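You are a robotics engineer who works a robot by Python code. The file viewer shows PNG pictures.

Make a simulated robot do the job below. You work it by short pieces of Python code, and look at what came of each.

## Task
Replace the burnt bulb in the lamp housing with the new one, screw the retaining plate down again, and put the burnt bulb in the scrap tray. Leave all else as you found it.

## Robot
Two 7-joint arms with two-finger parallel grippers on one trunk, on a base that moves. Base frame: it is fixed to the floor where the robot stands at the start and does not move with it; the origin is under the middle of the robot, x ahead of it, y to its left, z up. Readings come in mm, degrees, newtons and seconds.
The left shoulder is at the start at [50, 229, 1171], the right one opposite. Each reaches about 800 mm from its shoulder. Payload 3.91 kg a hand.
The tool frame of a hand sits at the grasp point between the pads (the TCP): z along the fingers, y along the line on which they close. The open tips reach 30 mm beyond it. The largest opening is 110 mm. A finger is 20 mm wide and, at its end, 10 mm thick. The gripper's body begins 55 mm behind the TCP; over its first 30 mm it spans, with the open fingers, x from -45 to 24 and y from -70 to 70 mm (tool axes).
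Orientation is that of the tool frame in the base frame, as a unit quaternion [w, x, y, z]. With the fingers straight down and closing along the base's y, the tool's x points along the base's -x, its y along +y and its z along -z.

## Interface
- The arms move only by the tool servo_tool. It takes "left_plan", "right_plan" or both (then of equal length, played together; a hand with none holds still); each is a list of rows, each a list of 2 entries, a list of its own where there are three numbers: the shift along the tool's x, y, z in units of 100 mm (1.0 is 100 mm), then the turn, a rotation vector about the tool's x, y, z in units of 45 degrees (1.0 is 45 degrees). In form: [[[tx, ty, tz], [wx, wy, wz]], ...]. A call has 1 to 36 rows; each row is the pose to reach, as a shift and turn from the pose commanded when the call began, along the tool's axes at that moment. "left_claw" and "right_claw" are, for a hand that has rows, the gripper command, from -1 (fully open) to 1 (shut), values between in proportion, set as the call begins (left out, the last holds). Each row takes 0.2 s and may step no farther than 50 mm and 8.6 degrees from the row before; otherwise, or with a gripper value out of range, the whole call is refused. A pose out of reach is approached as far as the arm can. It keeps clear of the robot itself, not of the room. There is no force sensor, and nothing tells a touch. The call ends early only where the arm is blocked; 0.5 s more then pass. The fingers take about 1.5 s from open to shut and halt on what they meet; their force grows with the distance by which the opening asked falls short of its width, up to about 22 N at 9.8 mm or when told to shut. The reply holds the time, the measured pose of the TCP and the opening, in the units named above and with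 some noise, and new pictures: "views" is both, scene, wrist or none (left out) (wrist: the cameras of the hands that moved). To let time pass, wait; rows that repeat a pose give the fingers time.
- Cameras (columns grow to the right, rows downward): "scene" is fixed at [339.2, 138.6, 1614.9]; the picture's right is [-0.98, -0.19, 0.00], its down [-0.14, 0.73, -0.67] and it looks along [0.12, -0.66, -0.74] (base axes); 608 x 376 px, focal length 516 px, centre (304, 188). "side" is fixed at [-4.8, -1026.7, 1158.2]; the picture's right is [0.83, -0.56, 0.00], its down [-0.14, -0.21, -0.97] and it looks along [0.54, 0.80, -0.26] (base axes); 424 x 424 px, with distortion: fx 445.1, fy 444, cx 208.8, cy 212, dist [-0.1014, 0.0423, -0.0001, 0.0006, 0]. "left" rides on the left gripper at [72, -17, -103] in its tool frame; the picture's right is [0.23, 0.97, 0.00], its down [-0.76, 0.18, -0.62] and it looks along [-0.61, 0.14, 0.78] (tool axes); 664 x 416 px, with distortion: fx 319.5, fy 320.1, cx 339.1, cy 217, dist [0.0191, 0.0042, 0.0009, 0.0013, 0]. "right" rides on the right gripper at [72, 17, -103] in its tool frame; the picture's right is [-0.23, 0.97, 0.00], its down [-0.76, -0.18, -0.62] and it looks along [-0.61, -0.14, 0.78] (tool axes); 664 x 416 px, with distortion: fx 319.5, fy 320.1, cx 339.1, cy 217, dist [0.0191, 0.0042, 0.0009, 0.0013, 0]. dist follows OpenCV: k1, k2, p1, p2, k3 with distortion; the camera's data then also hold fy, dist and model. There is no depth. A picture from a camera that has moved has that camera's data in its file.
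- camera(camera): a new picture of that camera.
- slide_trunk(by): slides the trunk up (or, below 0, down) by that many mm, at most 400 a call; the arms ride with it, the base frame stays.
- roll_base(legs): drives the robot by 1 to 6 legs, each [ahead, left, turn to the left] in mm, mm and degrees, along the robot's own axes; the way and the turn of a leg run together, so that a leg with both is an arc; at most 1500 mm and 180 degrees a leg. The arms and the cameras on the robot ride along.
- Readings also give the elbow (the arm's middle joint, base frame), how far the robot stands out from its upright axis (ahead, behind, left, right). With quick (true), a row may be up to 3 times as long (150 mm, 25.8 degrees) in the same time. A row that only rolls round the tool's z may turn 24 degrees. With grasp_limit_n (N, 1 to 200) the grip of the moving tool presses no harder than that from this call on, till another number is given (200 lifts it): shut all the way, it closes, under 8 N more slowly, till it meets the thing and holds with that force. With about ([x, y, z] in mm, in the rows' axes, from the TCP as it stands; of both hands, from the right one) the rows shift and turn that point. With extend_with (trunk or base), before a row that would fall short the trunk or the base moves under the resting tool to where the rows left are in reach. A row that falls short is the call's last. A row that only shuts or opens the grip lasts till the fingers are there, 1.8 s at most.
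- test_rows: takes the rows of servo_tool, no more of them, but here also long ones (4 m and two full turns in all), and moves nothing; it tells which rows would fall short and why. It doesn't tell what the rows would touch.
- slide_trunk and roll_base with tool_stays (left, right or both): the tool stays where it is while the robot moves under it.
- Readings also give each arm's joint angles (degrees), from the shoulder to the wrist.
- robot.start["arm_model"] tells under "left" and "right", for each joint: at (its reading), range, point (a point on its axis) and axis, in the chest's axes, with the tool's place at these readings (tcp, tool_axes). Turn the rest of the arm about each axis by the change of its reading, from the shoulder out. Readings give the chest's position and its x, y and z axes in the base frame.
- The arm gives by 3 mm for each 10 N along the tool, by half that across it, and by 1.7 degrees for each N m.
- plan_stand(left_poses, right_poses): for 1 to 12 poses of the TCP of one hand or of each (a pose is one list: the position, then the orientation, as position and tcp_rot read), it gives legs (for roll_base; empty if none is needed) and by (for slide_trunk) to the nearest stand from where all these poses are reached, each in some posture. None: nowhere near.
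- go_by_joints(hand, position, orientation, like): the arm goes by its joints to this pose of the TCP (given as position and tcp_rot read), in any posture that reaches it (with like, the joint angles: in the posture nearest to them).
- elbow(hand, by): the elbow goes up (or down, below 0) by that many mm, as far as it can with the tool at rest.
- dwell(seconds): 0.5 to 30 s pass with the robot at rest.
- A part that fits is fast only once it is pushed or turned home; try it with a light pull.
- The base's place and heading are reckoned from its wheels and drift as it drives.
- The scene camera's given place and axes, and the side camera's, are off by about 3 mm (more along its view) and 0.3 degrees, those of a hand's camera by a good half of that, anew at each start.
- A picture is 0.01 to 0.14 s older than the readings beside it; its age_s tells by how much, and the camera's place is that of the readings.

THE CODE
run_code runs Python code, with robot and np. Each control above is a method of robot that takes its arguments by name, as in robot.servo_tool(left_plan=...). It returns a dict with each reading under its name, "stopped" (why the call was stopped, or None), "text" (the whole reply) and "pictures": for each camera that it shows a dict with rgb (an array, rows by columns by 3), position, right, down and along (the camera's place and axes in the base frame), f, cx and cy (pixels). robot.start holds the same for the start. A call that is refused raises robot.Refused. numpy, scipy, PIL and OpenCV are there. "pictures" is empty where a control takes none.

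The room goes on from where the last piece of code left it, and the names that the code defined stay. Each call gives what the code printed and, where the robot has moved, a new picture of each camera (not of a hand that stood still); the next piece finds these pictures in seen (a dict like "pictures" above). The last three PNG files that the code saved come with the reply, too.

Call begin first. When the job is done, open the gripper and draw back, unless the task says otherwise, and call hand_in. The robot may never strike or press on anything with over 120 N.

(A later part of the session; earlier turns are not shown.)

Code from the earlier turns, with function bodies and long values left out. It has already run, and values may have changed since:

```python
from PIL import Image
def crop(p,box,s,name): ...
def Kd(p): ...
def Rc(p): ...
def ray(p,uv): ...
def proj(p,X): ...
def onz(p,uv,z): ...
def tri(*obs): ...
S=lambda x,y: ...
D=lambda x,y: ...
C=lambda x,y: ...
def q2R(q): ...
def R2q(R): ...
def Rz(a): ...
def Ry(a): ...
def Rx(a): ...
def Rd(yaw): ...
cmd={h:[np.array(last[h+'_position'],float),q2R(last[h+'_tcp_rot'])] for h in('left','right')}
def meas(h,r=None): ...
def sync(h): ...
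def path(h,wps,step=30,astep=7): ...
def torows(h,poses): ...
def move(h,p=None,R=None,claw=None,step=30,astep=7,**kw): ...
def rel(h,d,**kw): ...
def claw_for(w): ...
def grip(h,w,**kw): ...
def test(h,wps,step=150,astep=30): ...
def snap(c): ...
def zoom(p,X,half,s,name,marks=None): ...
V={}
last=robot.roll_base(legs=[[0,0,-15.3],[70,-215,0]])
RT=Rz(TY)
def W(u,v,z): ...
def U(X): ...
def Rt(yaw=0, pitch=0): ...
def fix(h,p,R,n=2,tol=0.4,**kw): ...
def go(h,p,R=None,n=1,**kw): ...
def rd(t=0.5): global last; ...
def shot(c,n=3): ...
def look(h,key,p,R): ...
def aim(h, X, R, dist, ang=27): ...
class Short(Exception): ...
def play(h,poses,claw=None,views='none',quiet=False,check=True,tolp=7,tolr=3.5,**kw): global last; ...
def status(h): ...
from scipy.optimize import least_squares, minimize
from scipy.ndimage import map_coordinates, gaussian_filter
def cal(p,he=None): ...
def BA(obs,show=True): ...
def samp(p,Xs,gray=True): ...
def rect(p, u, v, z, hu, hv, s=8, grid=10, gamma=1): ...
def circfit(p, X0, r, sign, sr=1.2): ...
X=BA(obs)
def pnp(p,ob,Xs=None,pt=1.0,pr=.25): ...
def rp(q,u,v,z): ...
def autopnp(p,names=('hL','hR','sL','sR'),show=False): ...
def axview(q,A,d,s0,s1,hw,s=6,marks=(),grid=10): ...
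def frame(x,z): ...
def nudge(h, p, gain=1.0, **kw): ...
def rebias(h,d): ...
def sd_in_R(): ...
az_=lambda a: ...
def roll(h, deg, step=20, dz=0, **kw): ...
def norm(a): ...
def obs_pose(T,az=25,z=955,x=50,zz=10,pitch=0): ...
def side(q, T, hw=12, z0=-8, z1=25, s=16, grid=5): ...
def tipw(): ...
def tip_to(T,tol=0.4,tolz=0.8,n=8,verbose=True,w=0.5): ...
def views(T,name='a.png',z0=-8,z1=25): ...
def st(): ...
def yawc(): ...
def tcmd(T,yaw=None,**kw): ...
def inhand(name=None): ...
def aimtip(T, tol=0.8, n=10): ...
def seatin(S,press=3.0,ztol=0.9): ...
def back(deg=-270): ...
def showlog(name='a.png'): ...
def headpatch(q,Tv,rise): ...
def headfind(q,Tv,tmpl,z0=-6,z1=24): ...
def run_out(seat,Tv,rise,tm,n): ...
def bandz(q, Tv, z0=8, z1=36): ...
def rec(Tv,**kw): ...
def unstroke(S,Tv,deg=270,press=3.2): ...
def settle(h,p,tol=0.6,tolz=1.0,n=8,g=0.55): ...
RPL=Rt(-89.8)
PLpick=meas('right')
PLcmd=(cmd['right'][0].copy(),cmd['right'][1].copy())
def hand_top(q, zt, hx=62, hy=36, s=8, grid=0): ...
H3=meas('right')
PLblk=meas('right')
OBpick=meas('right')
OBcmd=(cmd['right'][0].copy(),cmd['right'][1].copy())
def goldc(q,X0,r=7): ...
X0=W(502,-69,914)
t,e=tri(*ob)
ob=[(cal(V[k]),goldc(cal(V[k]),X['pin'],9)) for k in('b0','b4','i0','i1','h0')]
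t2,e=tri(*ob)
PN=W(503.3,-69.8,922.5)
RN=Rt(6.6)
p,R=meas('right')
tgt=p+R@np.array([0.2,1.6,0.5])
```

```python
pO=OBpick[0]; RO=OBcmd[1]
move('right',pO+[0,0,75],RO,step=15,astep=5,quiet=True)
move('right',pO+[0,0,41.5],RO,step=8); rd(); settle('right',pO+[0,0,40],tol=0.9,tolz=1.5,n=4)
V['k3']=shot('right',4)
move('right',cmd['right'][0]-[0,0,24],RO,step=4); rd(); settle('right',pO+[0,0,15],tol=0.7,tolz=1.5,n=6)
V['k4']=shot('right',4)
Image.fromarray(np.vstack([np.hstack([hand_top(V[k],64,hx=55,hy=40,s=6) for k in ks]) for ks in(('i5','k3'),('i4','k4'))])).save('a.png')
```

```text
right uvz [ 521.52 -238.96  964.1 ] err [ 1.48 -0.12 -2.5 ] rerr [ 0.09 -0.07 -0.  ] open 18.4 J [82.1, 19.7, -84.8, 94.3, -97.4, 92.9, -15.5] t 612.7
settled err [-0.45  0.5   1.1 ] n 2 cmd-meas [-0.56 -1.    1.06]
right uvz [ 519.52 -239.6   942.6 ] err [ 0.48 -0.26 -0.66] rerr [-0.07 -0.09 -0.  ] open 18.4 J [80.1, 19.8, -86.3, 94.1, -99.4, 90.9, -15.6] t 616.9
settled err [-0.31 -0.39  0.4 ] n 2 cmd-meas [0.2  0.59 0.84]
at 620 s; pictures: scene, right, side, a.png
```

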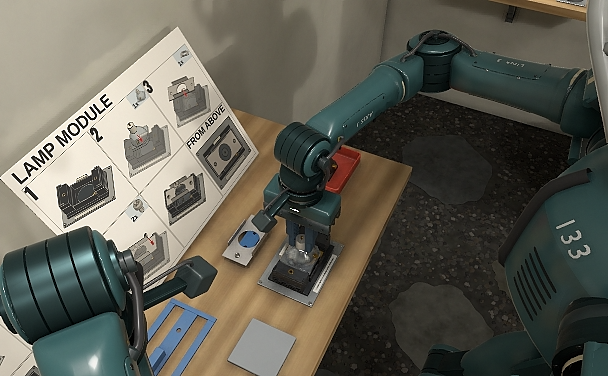

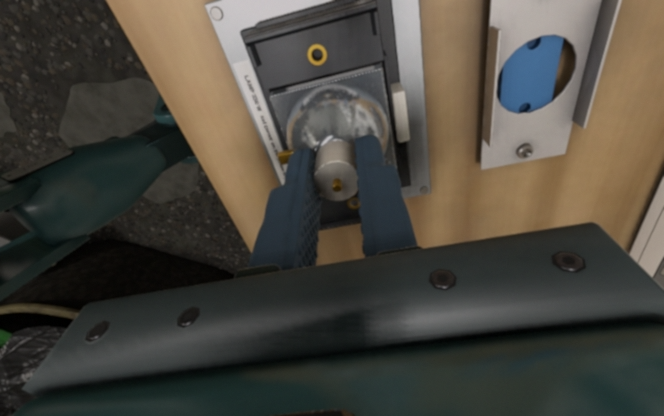

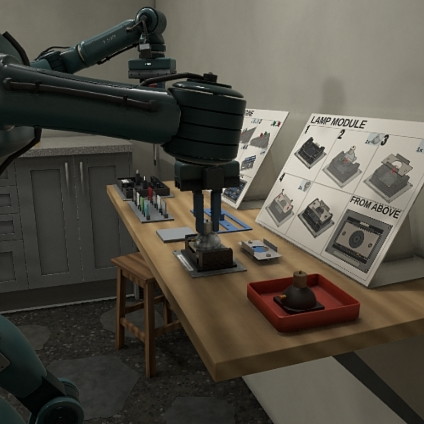

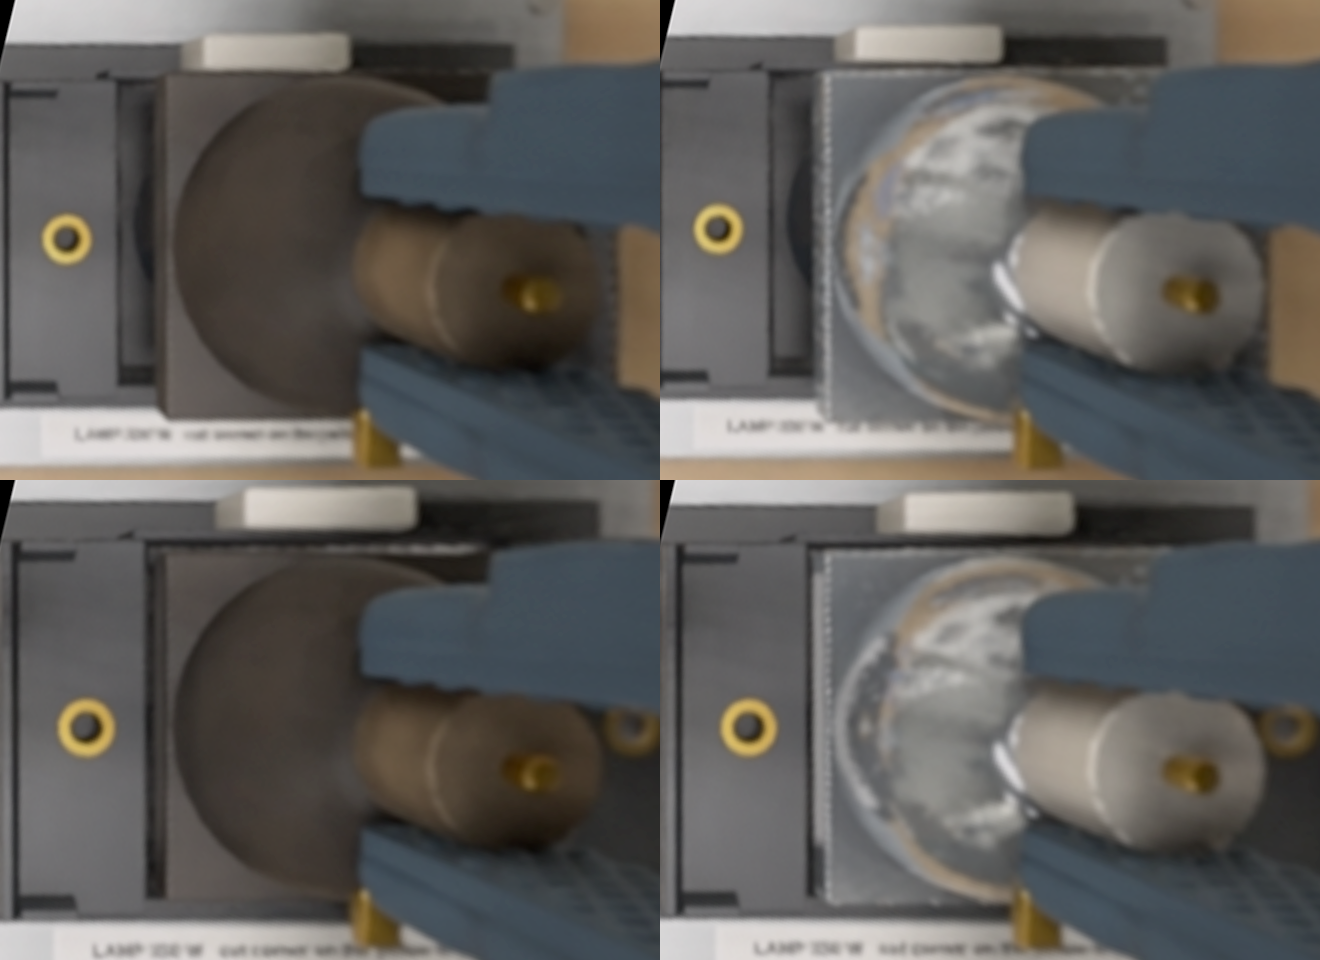

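```python
zt=pO[2]+15
for k in range(9):
    zt-=2.2
    move('right',[*(pO+W(0.1,0.3,0))[:2],zt+1.2],RO,quiet=True,check=False); rd()
    e=meas('right')[0][2]-zt; print(U(meas('right')[0]-pO),round(e,1))
    if e>2.3: break
V['k5']=shot('right',4)
Image.fromarray(np.hstack([hand_top(V[k],64,hx=55,hy=40,s=6) for k in('i3','k5')])).save('a.png')
```

```text
[ 0.29  1.22 12.  ] -0.8
[-0.72  0.74  9.2 ] -1.4
[ 0.63 -1.18  9.  ] 0.6
[-2.4   0.08  4.8 ] -1.4
[-0.46 -0.23  2.4 ] -1.6
[-0.53  0.06  1.7 ] -0.1
[-0.62 -0.79 -1.1 ] -0.7
[ 1.03 -0.76 -1.4 ] 1.2
[ 1.01 -1.07 -1.6 ] 3.2
at 629 s; pictures: scene, right, side, a.png
```

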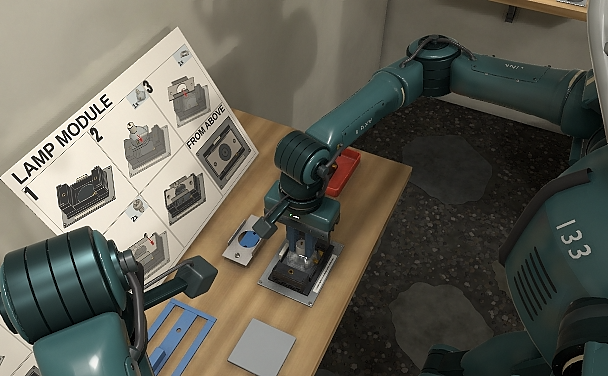

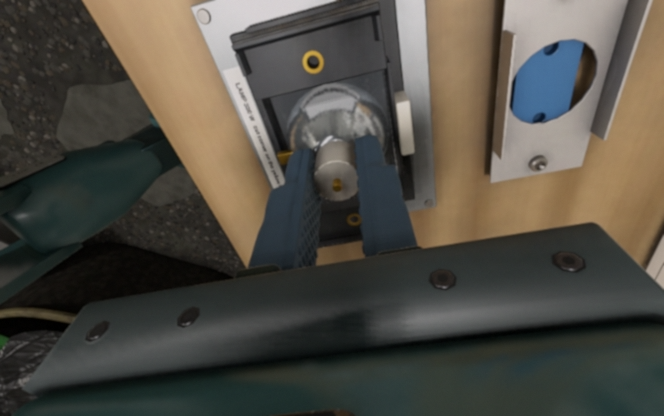

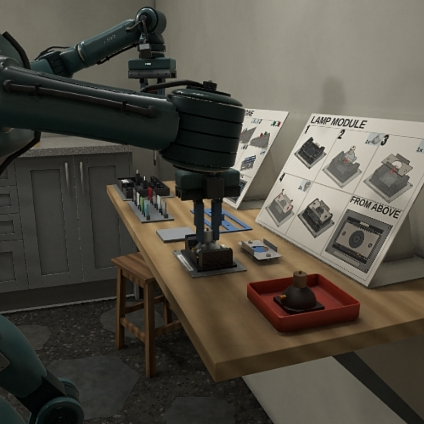

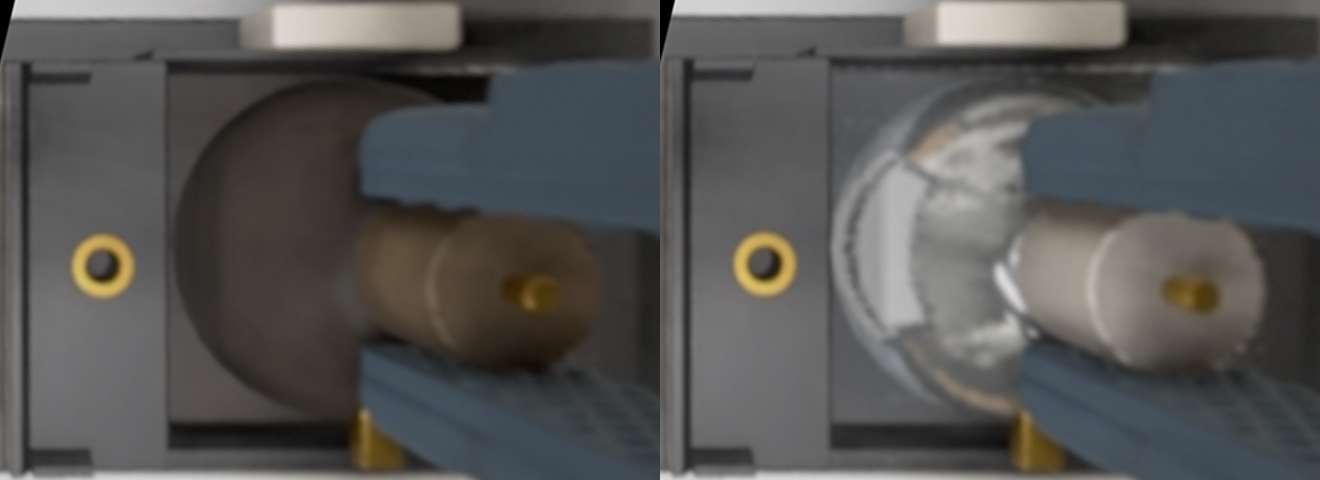

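```python
rel('right',[0,0,2.5],quiet=True); grip('right',40,grasp_limit_n=200); rd()
rel('right',[0,0,25],step=6,quiet=True)
look('right','k6',W(520,-239,975),Rt(-90))
Image.fromarray(np.vstack([rect(cal(V[k]),520,-240,886,36,60,9,gamma=.6) for k in('i0','k6')])).save('a.png')
look('right','k7',W(626.6,-237.5,935),RPL) if False else None
```

```text
right uvz [ 520.4  -239.06  921.7 ] err [ 0.27 -0.51 -2.3 ] rerr [-0.02  0.16 -0.09] open 40.2 J [78.4, 19.3, -87.5, 92.5, -100.9, 89.1, -16.4] t 629.7
k6 [ 520.93 -240.26  972.6 ] [ 0.93 -1.26 -2.4 ] [82.9, 19.8, -84.1, 94.1, -96.4, 93.8, -15.7] chest [13.6, -223.7, 1181.8]
at 633 s; pictures: scene, right, side, a.png
```

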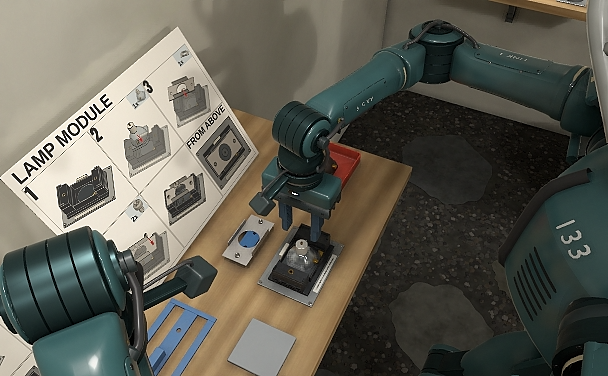

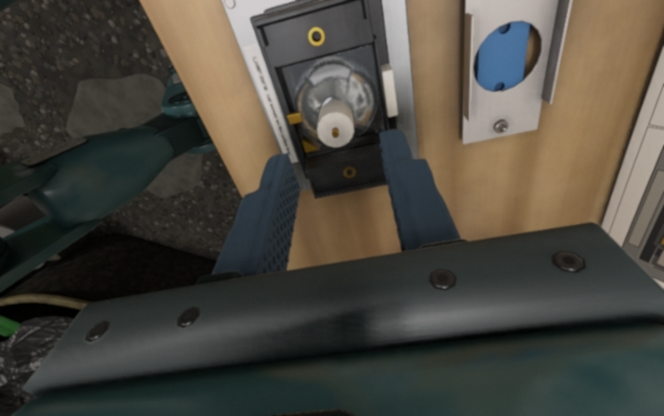

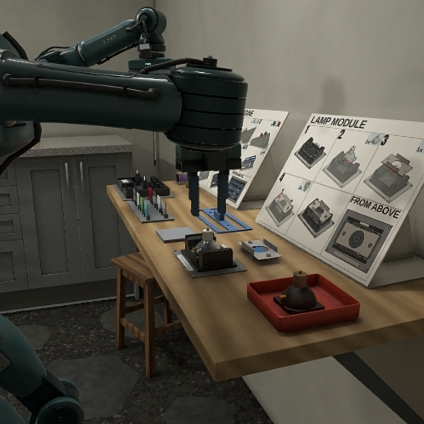

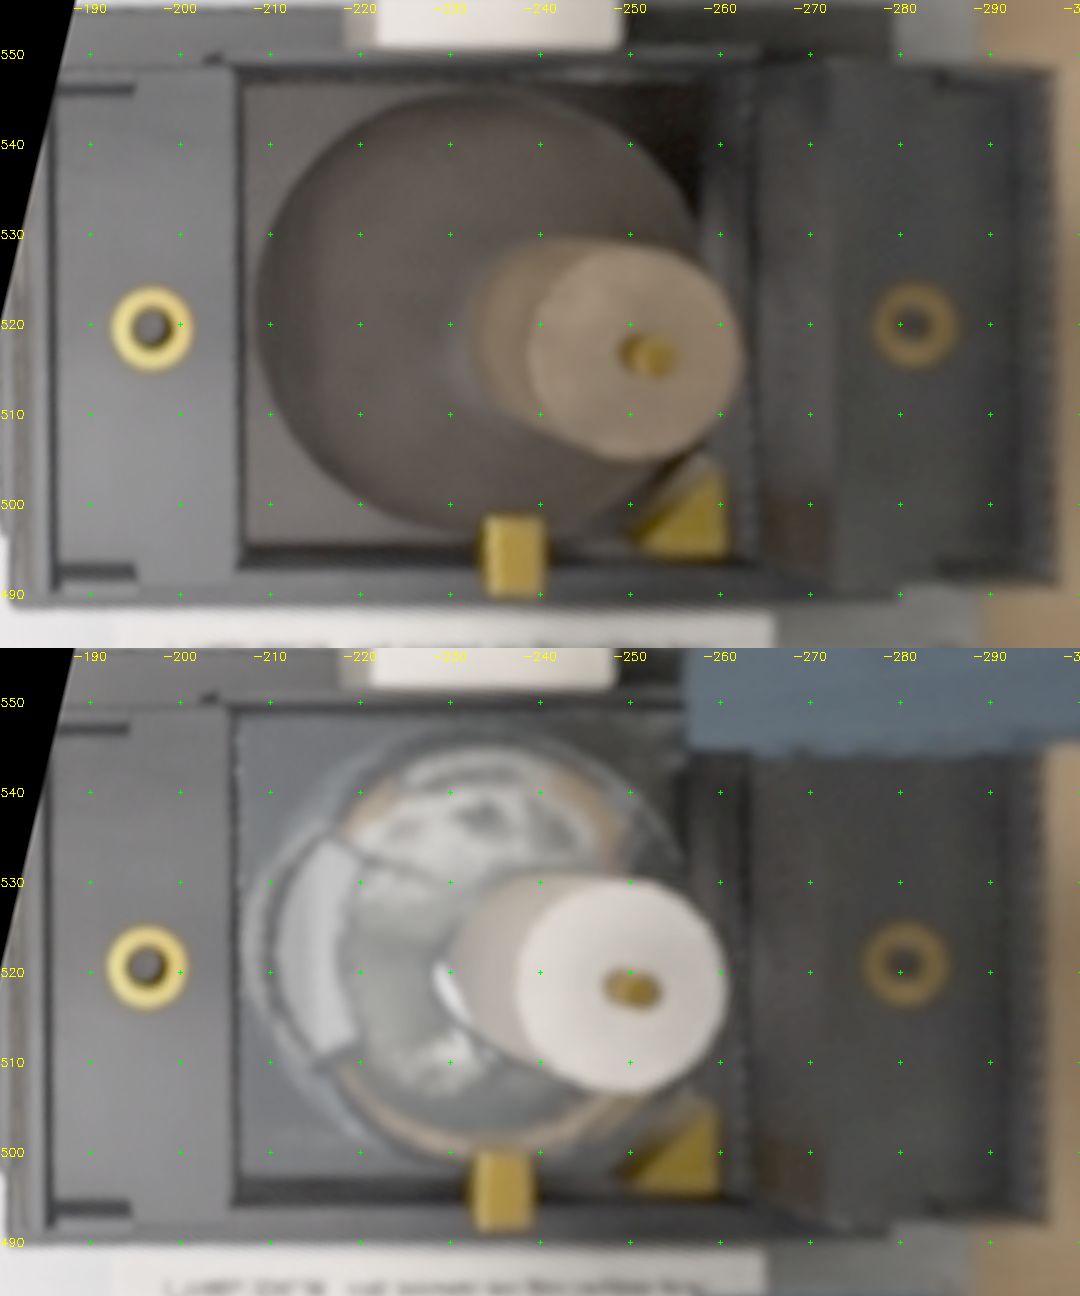

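```python
pb=PLblk[0]; RP=PLcmd[1]
move('right',pb+[0,0,80],RP,claw=claw_for(66),quiet=True)
move('right',pb+[0,0,1.5],RP,step=8); rd(); settle('right',pb+[0,0,0.3],tol=0.7,n=6)
V['m0']=shot('right',4)
Image.fromarray(np.vstack([hand_top(V[k],27.5,s=8) for k in('h7','m0')])).save('a.png')
```

```text
right uvz [ 628.19 -236.78  890.1 ] err [ 1.21  0.12 -1.4 ] rerr [-0.09  0.07 -0.31] open 65.4 J [77.8, 7.7, -87.9, 58.5, -100.6, 84.1, -38.1] t 636.8
settled err [-0.17  0.26 -0.3 ] n 4 cmd-meas [-0.34  0.39  1.44]
at 641 s; pictures: scene, right, side, a.png
```

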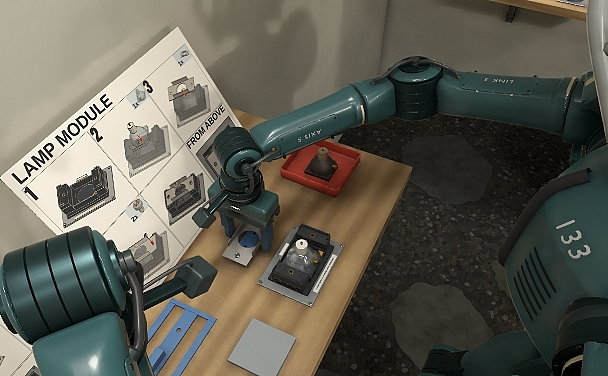

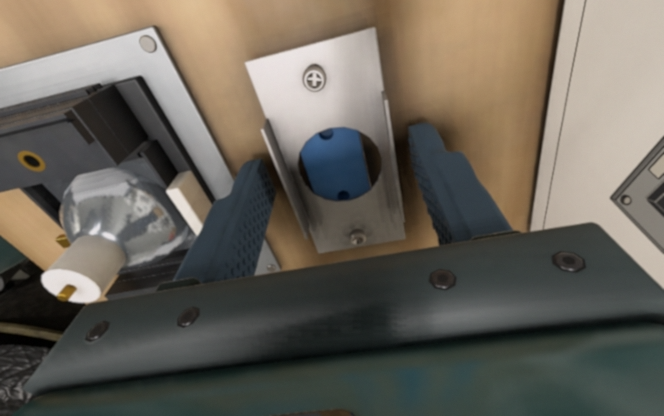

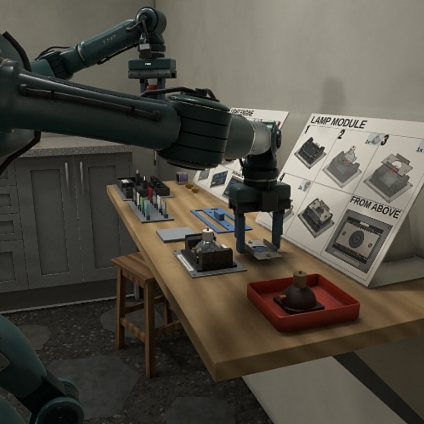

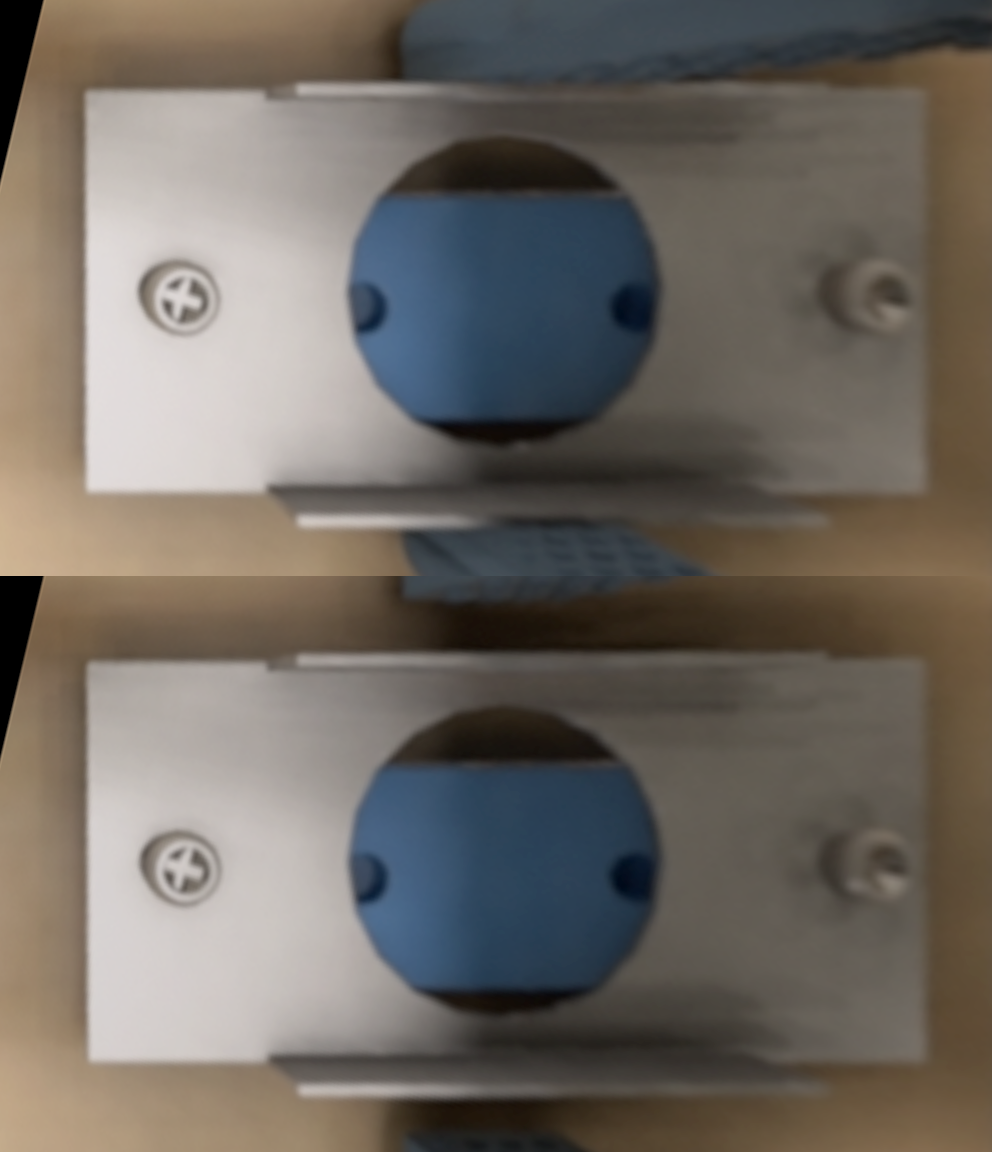

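```python
grip('right',56,quiet=True); grip('right',0); rd()
rel('right',[0,0,12],step=4,quiet=True); rel('right',[0,0,70],step=8,quiet=True)
pP=PLpick[0]
move('right',[pP[0],pP[1],cmd['right'][0][2]],RP,step=8,quiet=True)
move('right',pP+[0,0,35],RP,step=6,quiet=True); rd(); status('right')
move('right',pP+W(0,0.5,12.5),RP,step=4); rd()
V['m1']=shot('right',5)
# static patches of the reference picture h2
ref=cal(V['h2'])
def gridpts(u0,u1,v0,v1,z,d=0.6):
    uu,vv=np.meshgrid(np.arange(u0,u1,d),np.arange(v0,v1,d)); return np.stack([uu.ravel(),vv.ravel(),np.full(uu.size,z)],-1)@RT.T
PATCH=[gridpts(464,482,-186,-168,855),gridpts(472,484,-214,-192,855),gridpts(606,643,-228,-203,861.3),gridpts(606,643,-275,-250,861.3),gridpts(562,576,-215,-190,855)]
def blur(q,s=1.0):
    q=dict(q); q['g']=gaussian_filter(q['rgb'].astype(float).mean(2),s); return q
def sg(q,Xs):
    uv=proj(q,Xs); return map_coordinates(q['g'],[uv[:,1],uv[:,0]],order=1,mode='nearest')
def nz(a): a=a-a.mean(); return a/a.std()
def disp(p,x0):
    # hand displacement (u,v,z,yaw) from the seated pose of h2, by picture
    x=np.r_[x0,0.]
    for s in(2.0,0.8):
        r=blur(ref,s); c=dict(r); c['g']=blur(p,s)['g']; T=[nz(sg(r,P_)) for P_ in PATCH]
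        def f(x):
            return np.concatenate([nz(sg(c,(P_-pP-W(*x[:3]))@Rz(x[3])+pP))-t for P_,t in zip(PATCH,T)])
        so=least_squares(f,x,diff_step=None,x_scale=[1,1,1,.3],loss='soft_l1',f_scale=.3,jac=lambda x:np.stack([(f(x+e)-f(x-e))/.1 for e in np.eye(4)*.05],1)); x=so.x
    return x,np.sqrt(np.mean(so.fun**2))
print('h3',disp(V['h3'],U(H3[0]-pP)),U(H3[0]-pP))
print('now',disp(V['m1'],U(meas('right')[0]-pP)),U(meas('right')[0]-pP))
Image.fromarray(np.vstack([hand_top(V[k],27.5,s=7) for k in('h2','h3','m1')])).save('a.png')
```

```text
right uvz [ 626.8  -236.63  889.9 ] err [ 0.34 -0.39 -1.54] rerr [-0.09  0.07 -0.31] open 49.3 J [77.7, 7.7, -87.9, 58.7, -100.6, 84.1, -38.0] t 642.9
right uvz [ 521.46 -238.36  949.6 ] err [ 0.86 -0.91 -0.4 ] rerr [-0.09  0.07 -0.31] open 49.3 J [80.5, 19.4, -85.2, 93.5, -98.7, 92.2, -15.6] t 651.7
right uvz [ 521.21 -237.8   925.8 ] err [ 0.61 -0.85 -1.7 ] rerr [ 0.07  0.09 -0.31] open 49.3 J [78.4, 19.3, -86.7, 92.8, -100.9, 89.9, -15.9] t 653.2
h3 (array([ 0.76,  0.94, 10.58, -0.02]), np.float64(0.25721940399992865)) [ 0.1   0.03 10.6 ]
now (array([ 0.25, -0.4 , 10.82, -0.11]), np.float64(0.27263409835441255)) [ 0.54 -0.48 10.9 ]
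at 654 s; pictures: scene, right, side, a.png
```

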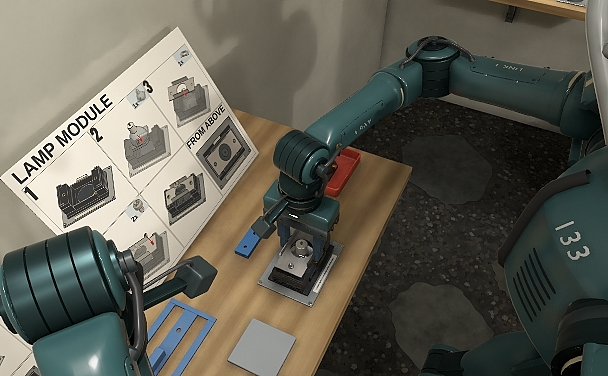

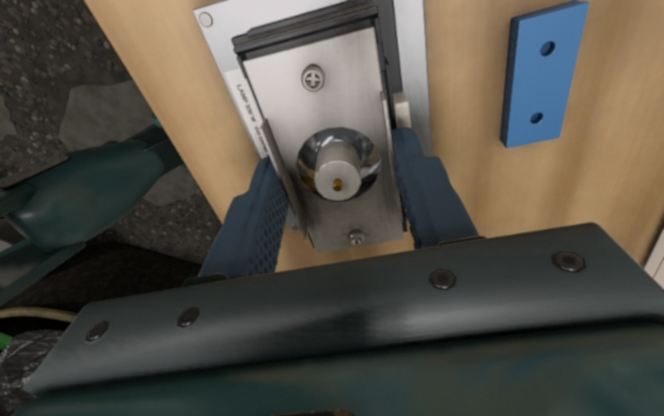

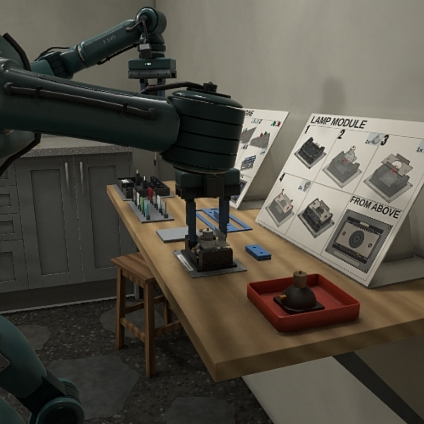

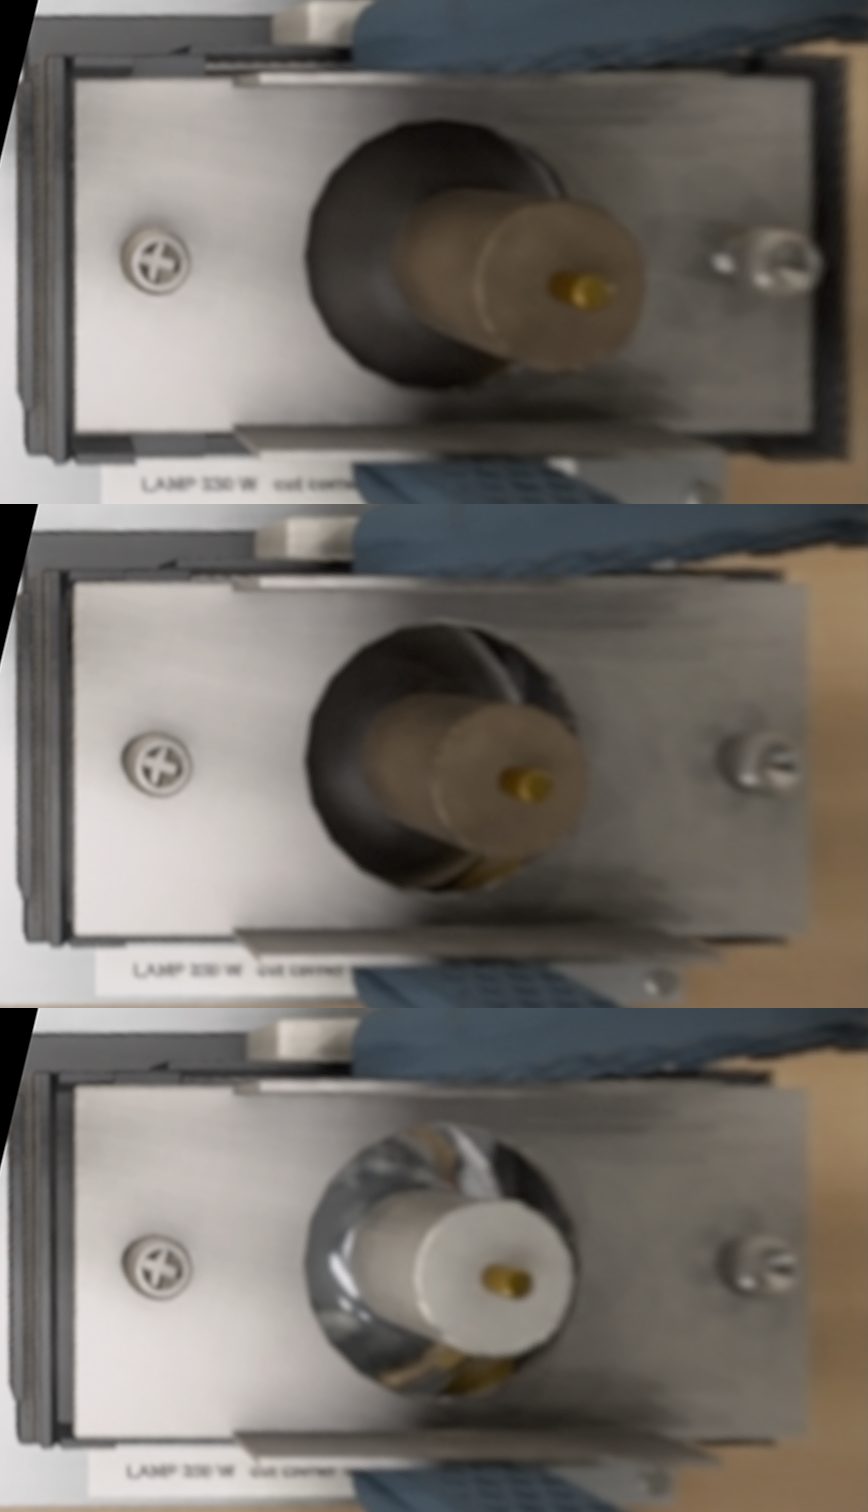

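```python
def now(n=3):
    s=shot('right',n); x,r=disp(s,U(meas('right')[0]-pP)); print('pic',x,'rms %.2f'%r,'read',U(meas('right')[0]-pP),'chest',last['chest position']); return x,s
def trunk(by):
    global last
    last=robot.slide_trunk(by=by)
    if last['stopped']: print(last['text'])
    for h in cmd: cmd[h][0]=cmd[h][0]+[0,0,by]
    rd()
for by in(3,-2,-2,-1):
    trunk(by); _=now()
```

```text
pic [ 0.41 -0.41 13.97 -0.12] rms 0.33 read [ 0.48 -1.01 13.  ] chest [14.3, -224.5, 1182.2]
pic [ 0.54 -0.37 12.11 -0.11] rms 0.28 read [ 1.33  0.46 11.8 ] chest [14.3, -224.5, 1182.2]
pic [ 0.55 -0.28  9.88 -0.1 ] rms 0.22 read [ 0.72 -0.74 10.  ] chest [14.3, -224.5, 1182.2]
pic [ 0.62 -0.28  8.69 -0.12] rms 0.19 read [ 0.3  -0.33  7.6 ] chest [14.5, -225.4, 1177.5]
at 658 s; pictures: scene, side
```

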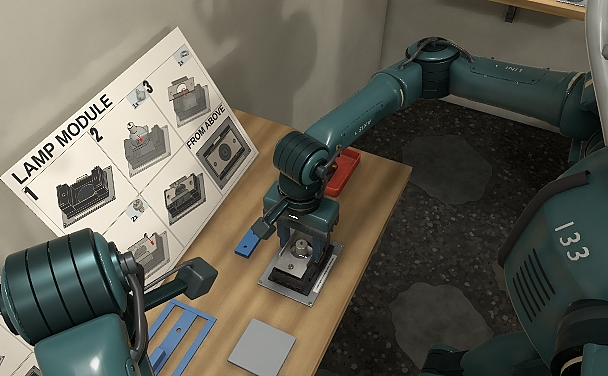

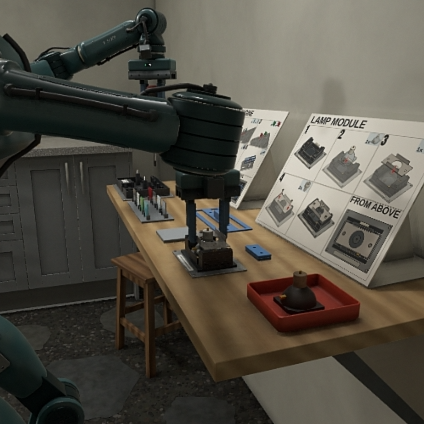

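```python
def servo_xy(t,tol=0.3,n=8):
    for i in range(n):
        x,s=now(); e=np.array(t)-x[:2]
        if np.linalg.norm(e)<tol: return x,s
        rel('right',W(*(0.8*e),0),quiet=True,check=False); rd()
    return now()
x,s=servo_xy((0.25,1.05))
```

```text
pic [ 0.62 -0.28  8.69 -0.12] rms 0.19 read [ 0.3  -0.33  7.6 ] chest [14.5, -225.4, 1177.5]
pic [ 0.25  0.71  9.4  -0.12] rms 0.24 read [0.52 0.76 9.4 ] chest [14.5, -225.4, 1177.5]
pic [ 0.25  0.67  9.37 -0.12] rms 0.24 read [0.55 0.66 9.4 ] chest [14.5, -225.4, 1177.5]
pic [ 0.33  0.66  9.12 -0.13] rms 0.22 read [0.55 0.66 9.1 ] chest [14.5, -225.4, 1177.5]
pic [-0.07  1.72  9.84 -0.12] rms 0.28 read [-0.68  1.78  9.1 ] chest [14.5, -225.4, 1177.5]
pic [ 0.46  0.77  9.61 -0.13] rms 0.23 read [ 1.34 -0.37 10.  ] chest [14.5, -225.4, 1177.5]
pic [ 0.63  0.82  9.08 -0.13] rms 0.20 read [1.35 0.36 9.5 ] chest [14.5, -225.4, 1177.5]
pic [ 0.63  0.82  9.13 -0.12] rms 0.20 read [1.35 0.36 9.5 ] chest [14.5, -225.4, 1177.5]
pic [ 0.24  1.79  8.81 -0.13] rms 0.23 read [-0.44  1.64  8.  ] chest [14.5, -225.4, 1177.5]
at 666 s; pictures: scene, side
```

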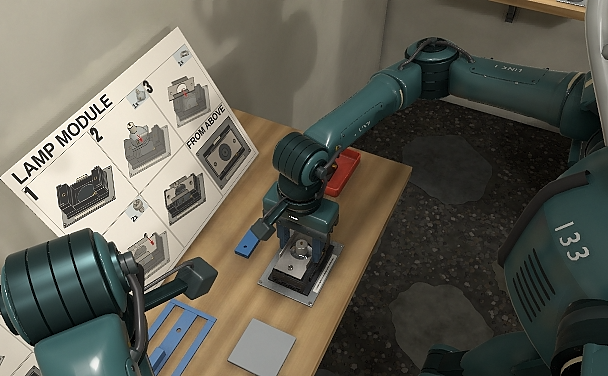

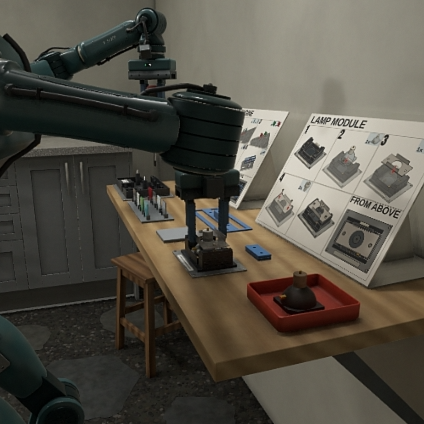

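```python
x,s=servo_xy((0.2,0.8),tol=0.3)
ims=[]
if np.linalg.norm(x[:2]-[0.2,0.85])<0.4:
    for zt in(6,4.6,3.4):
        trunk(float(np.round(zt-x[2],1))); x,s=now(4); ims.append(hand_top(s,27.5,hy=30,s=8))
    Image.fromarray(np.vstack(ims)).save('a.png')
```

```text
pic [ 0.24  1.79  8.81 -0.13] rms 0.23 read [-0.44  1.64  8.  ] chest [14.5, -225.4, 1177.5]
pic [ 0.67  0.89  9.63 -0.12] rms 0.21 read [-0.18  0.68  9.7 ] chest [14.5, -225.5, 1177.5]
pic [-0.11  0.39  9.3  -0.13] rms 0.26 read [-1.23 -0.43  8.4 ] chest [14.5, -225.4, 1177.5]
pic [-0.11  0.48  9.32 -0.12] rms 0.27 read [-1.26 -0.34  8.4 ] chest [14.5, -225.4, 1177.5]
pic [ 0.36  1.98  9.13 -0.12] rms 0.23 read [0.16 2.11 8.6 ] chest [14.5, -225.4, 1177.5]
pic [-0.49  1.45  8.77 -0.14] rms 0.29 read [0.24 1.41 8.6 ] chest [14.5, -225.4, 1177.5]
pic [ 0.01  0.56  8.53 -0.13] rms 0.23 read [0.77 0.62 9.3 ] chest [14.5, -225.4, 1177.5]
pic [ 0.01  0.58  8.57 -0.13] rms 0.24 read [0.77 0.62 9.3 ] chest [14.5, -225.4, 1177.5]
pic [ 0.03  0.68  6.35 -0.11] rms 0.17 read [-0.31 -0.39  5.8 ] chest [14.5, -225.4, 1177.5]
pic [ 0.17  0.73  4.33 -0.11] rms 0.09 read [0.76 1.03 4.8 ] chest [13.7, -224.7, 1174.3]
pic [ 0.23  0.79  4.15 -0.11] rms 0.08 read [0.86 1.06 4.6 ] chest [13.6, -224.7, 1174.3]
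at 675 s; pictures: scene, right, left, side, a.png
```

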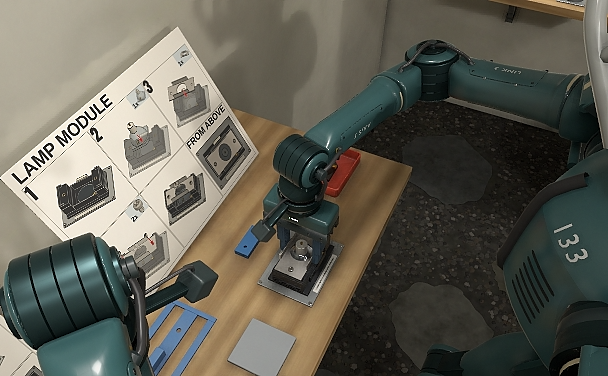

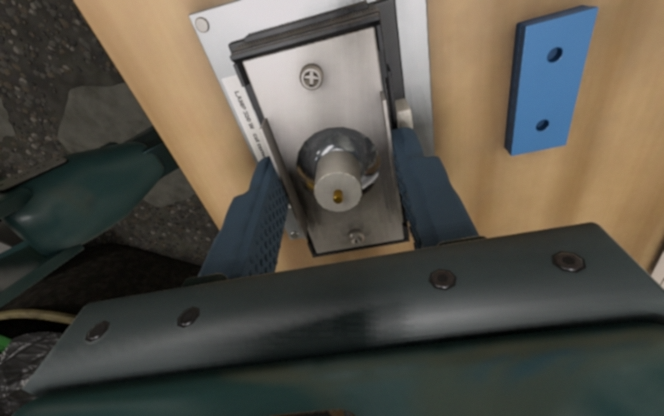

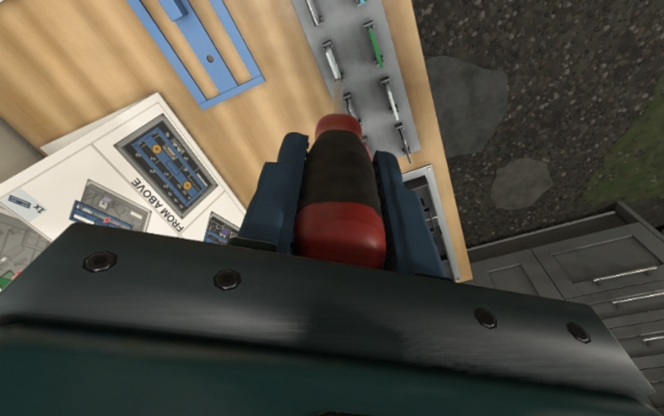

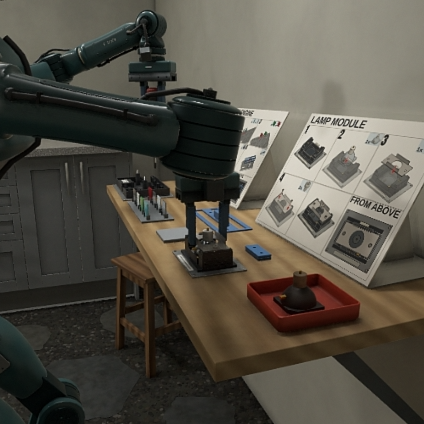

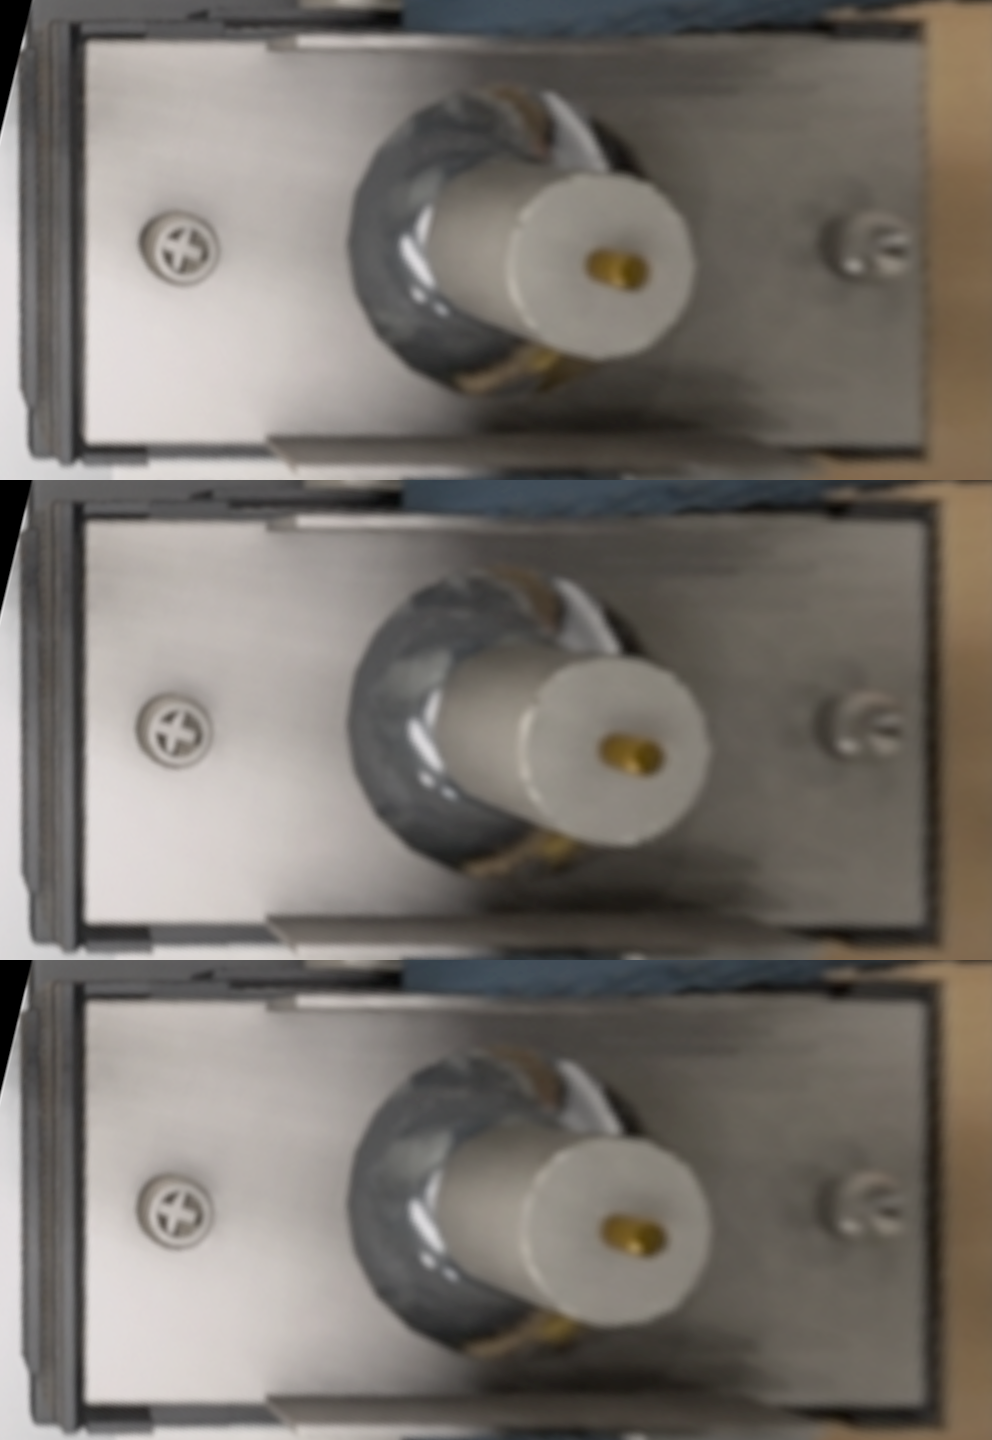

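```python
ims=[]
rel('right',W(-0.1,-0.8,0),quiet=True,check=False); rd(); x,s=now(4); ims.append(hand_top(s,27.5,hy=30,s=8))
trunk(-1.2); x,s=now(4); ims.append(hand_top(s,27.5,hy=30,s=8))
Image.fromarray(np.vstack(ims)).save('a.png')
```

```text
pic [ 0.61 -0.07  3.89 -0.09] rms 0.07 read [-0.28 -0.49  3.6 ] chest [13.6, -224.7, 1174.3]
pic [ 0.4   0.18  3.14 -0.02] rms 0.07 read [ 0.53 -1.2   2.9 ] chest [13.4, -224.7, 1174.3]
at 677 s; pictures: scene, side, a.png
```

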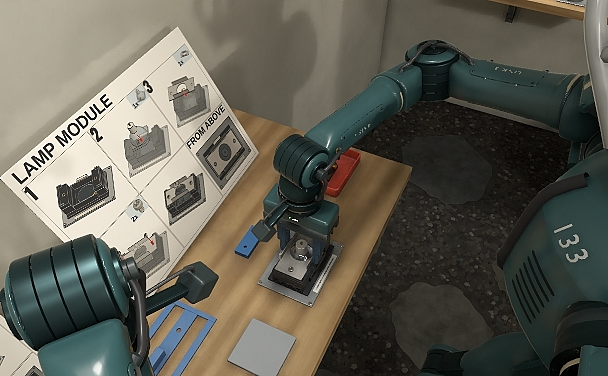

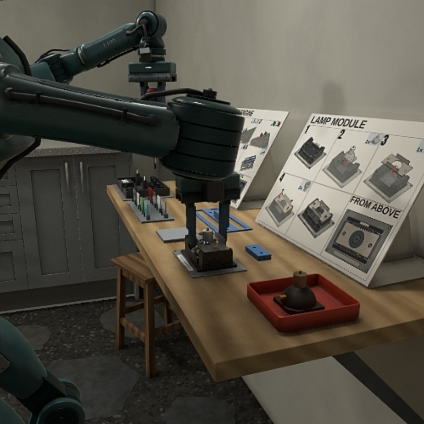

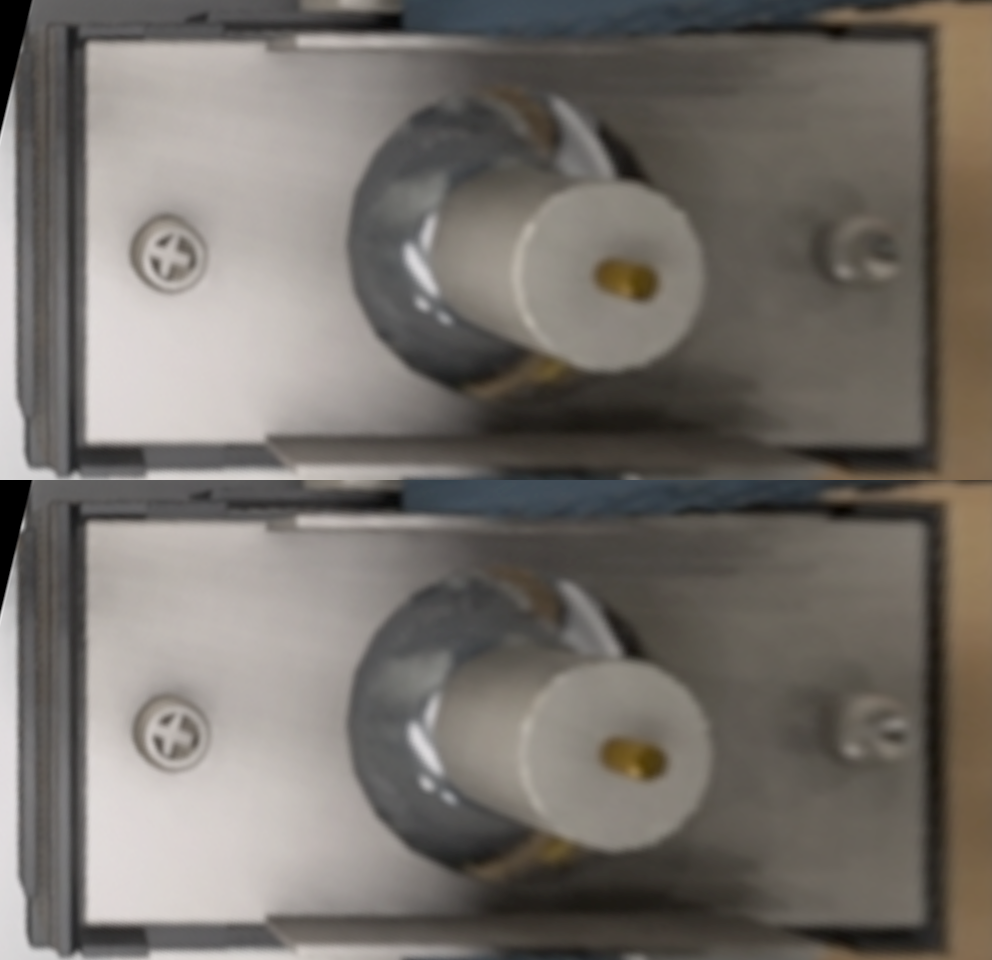

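```python
ims=[]
for by in(-1.5,-1.5,-1.0):
    trunk(by); x,s=now(4)
    if x[2]<0.15: break
Image.fromarray(np.vstack([hand_top(q,27.5,hy=30,s=8) for q in(V['h2'],s)])).save('a.png')
```

```text
pic [-0.08 -0.05  2.19  0.15] rms 0.07 read [-0.33 -0.71  0.9 ] chest [14.4, -224.8, 1172.2]
pic [-0.23 -0.05  0.54  0.01] rms 0.05 read [-0.17 -0.15 -0.4 ] chest [14.1, -224.8, 1167.9]
pic [-0.22 -0.07  0.53  0.01] rms 0.05 read [-0.17 -0.15 -0.4 ] chest [14.0, -224.5, 1168.0]
at 681 s; pictures: scene, left, side, a.png
```

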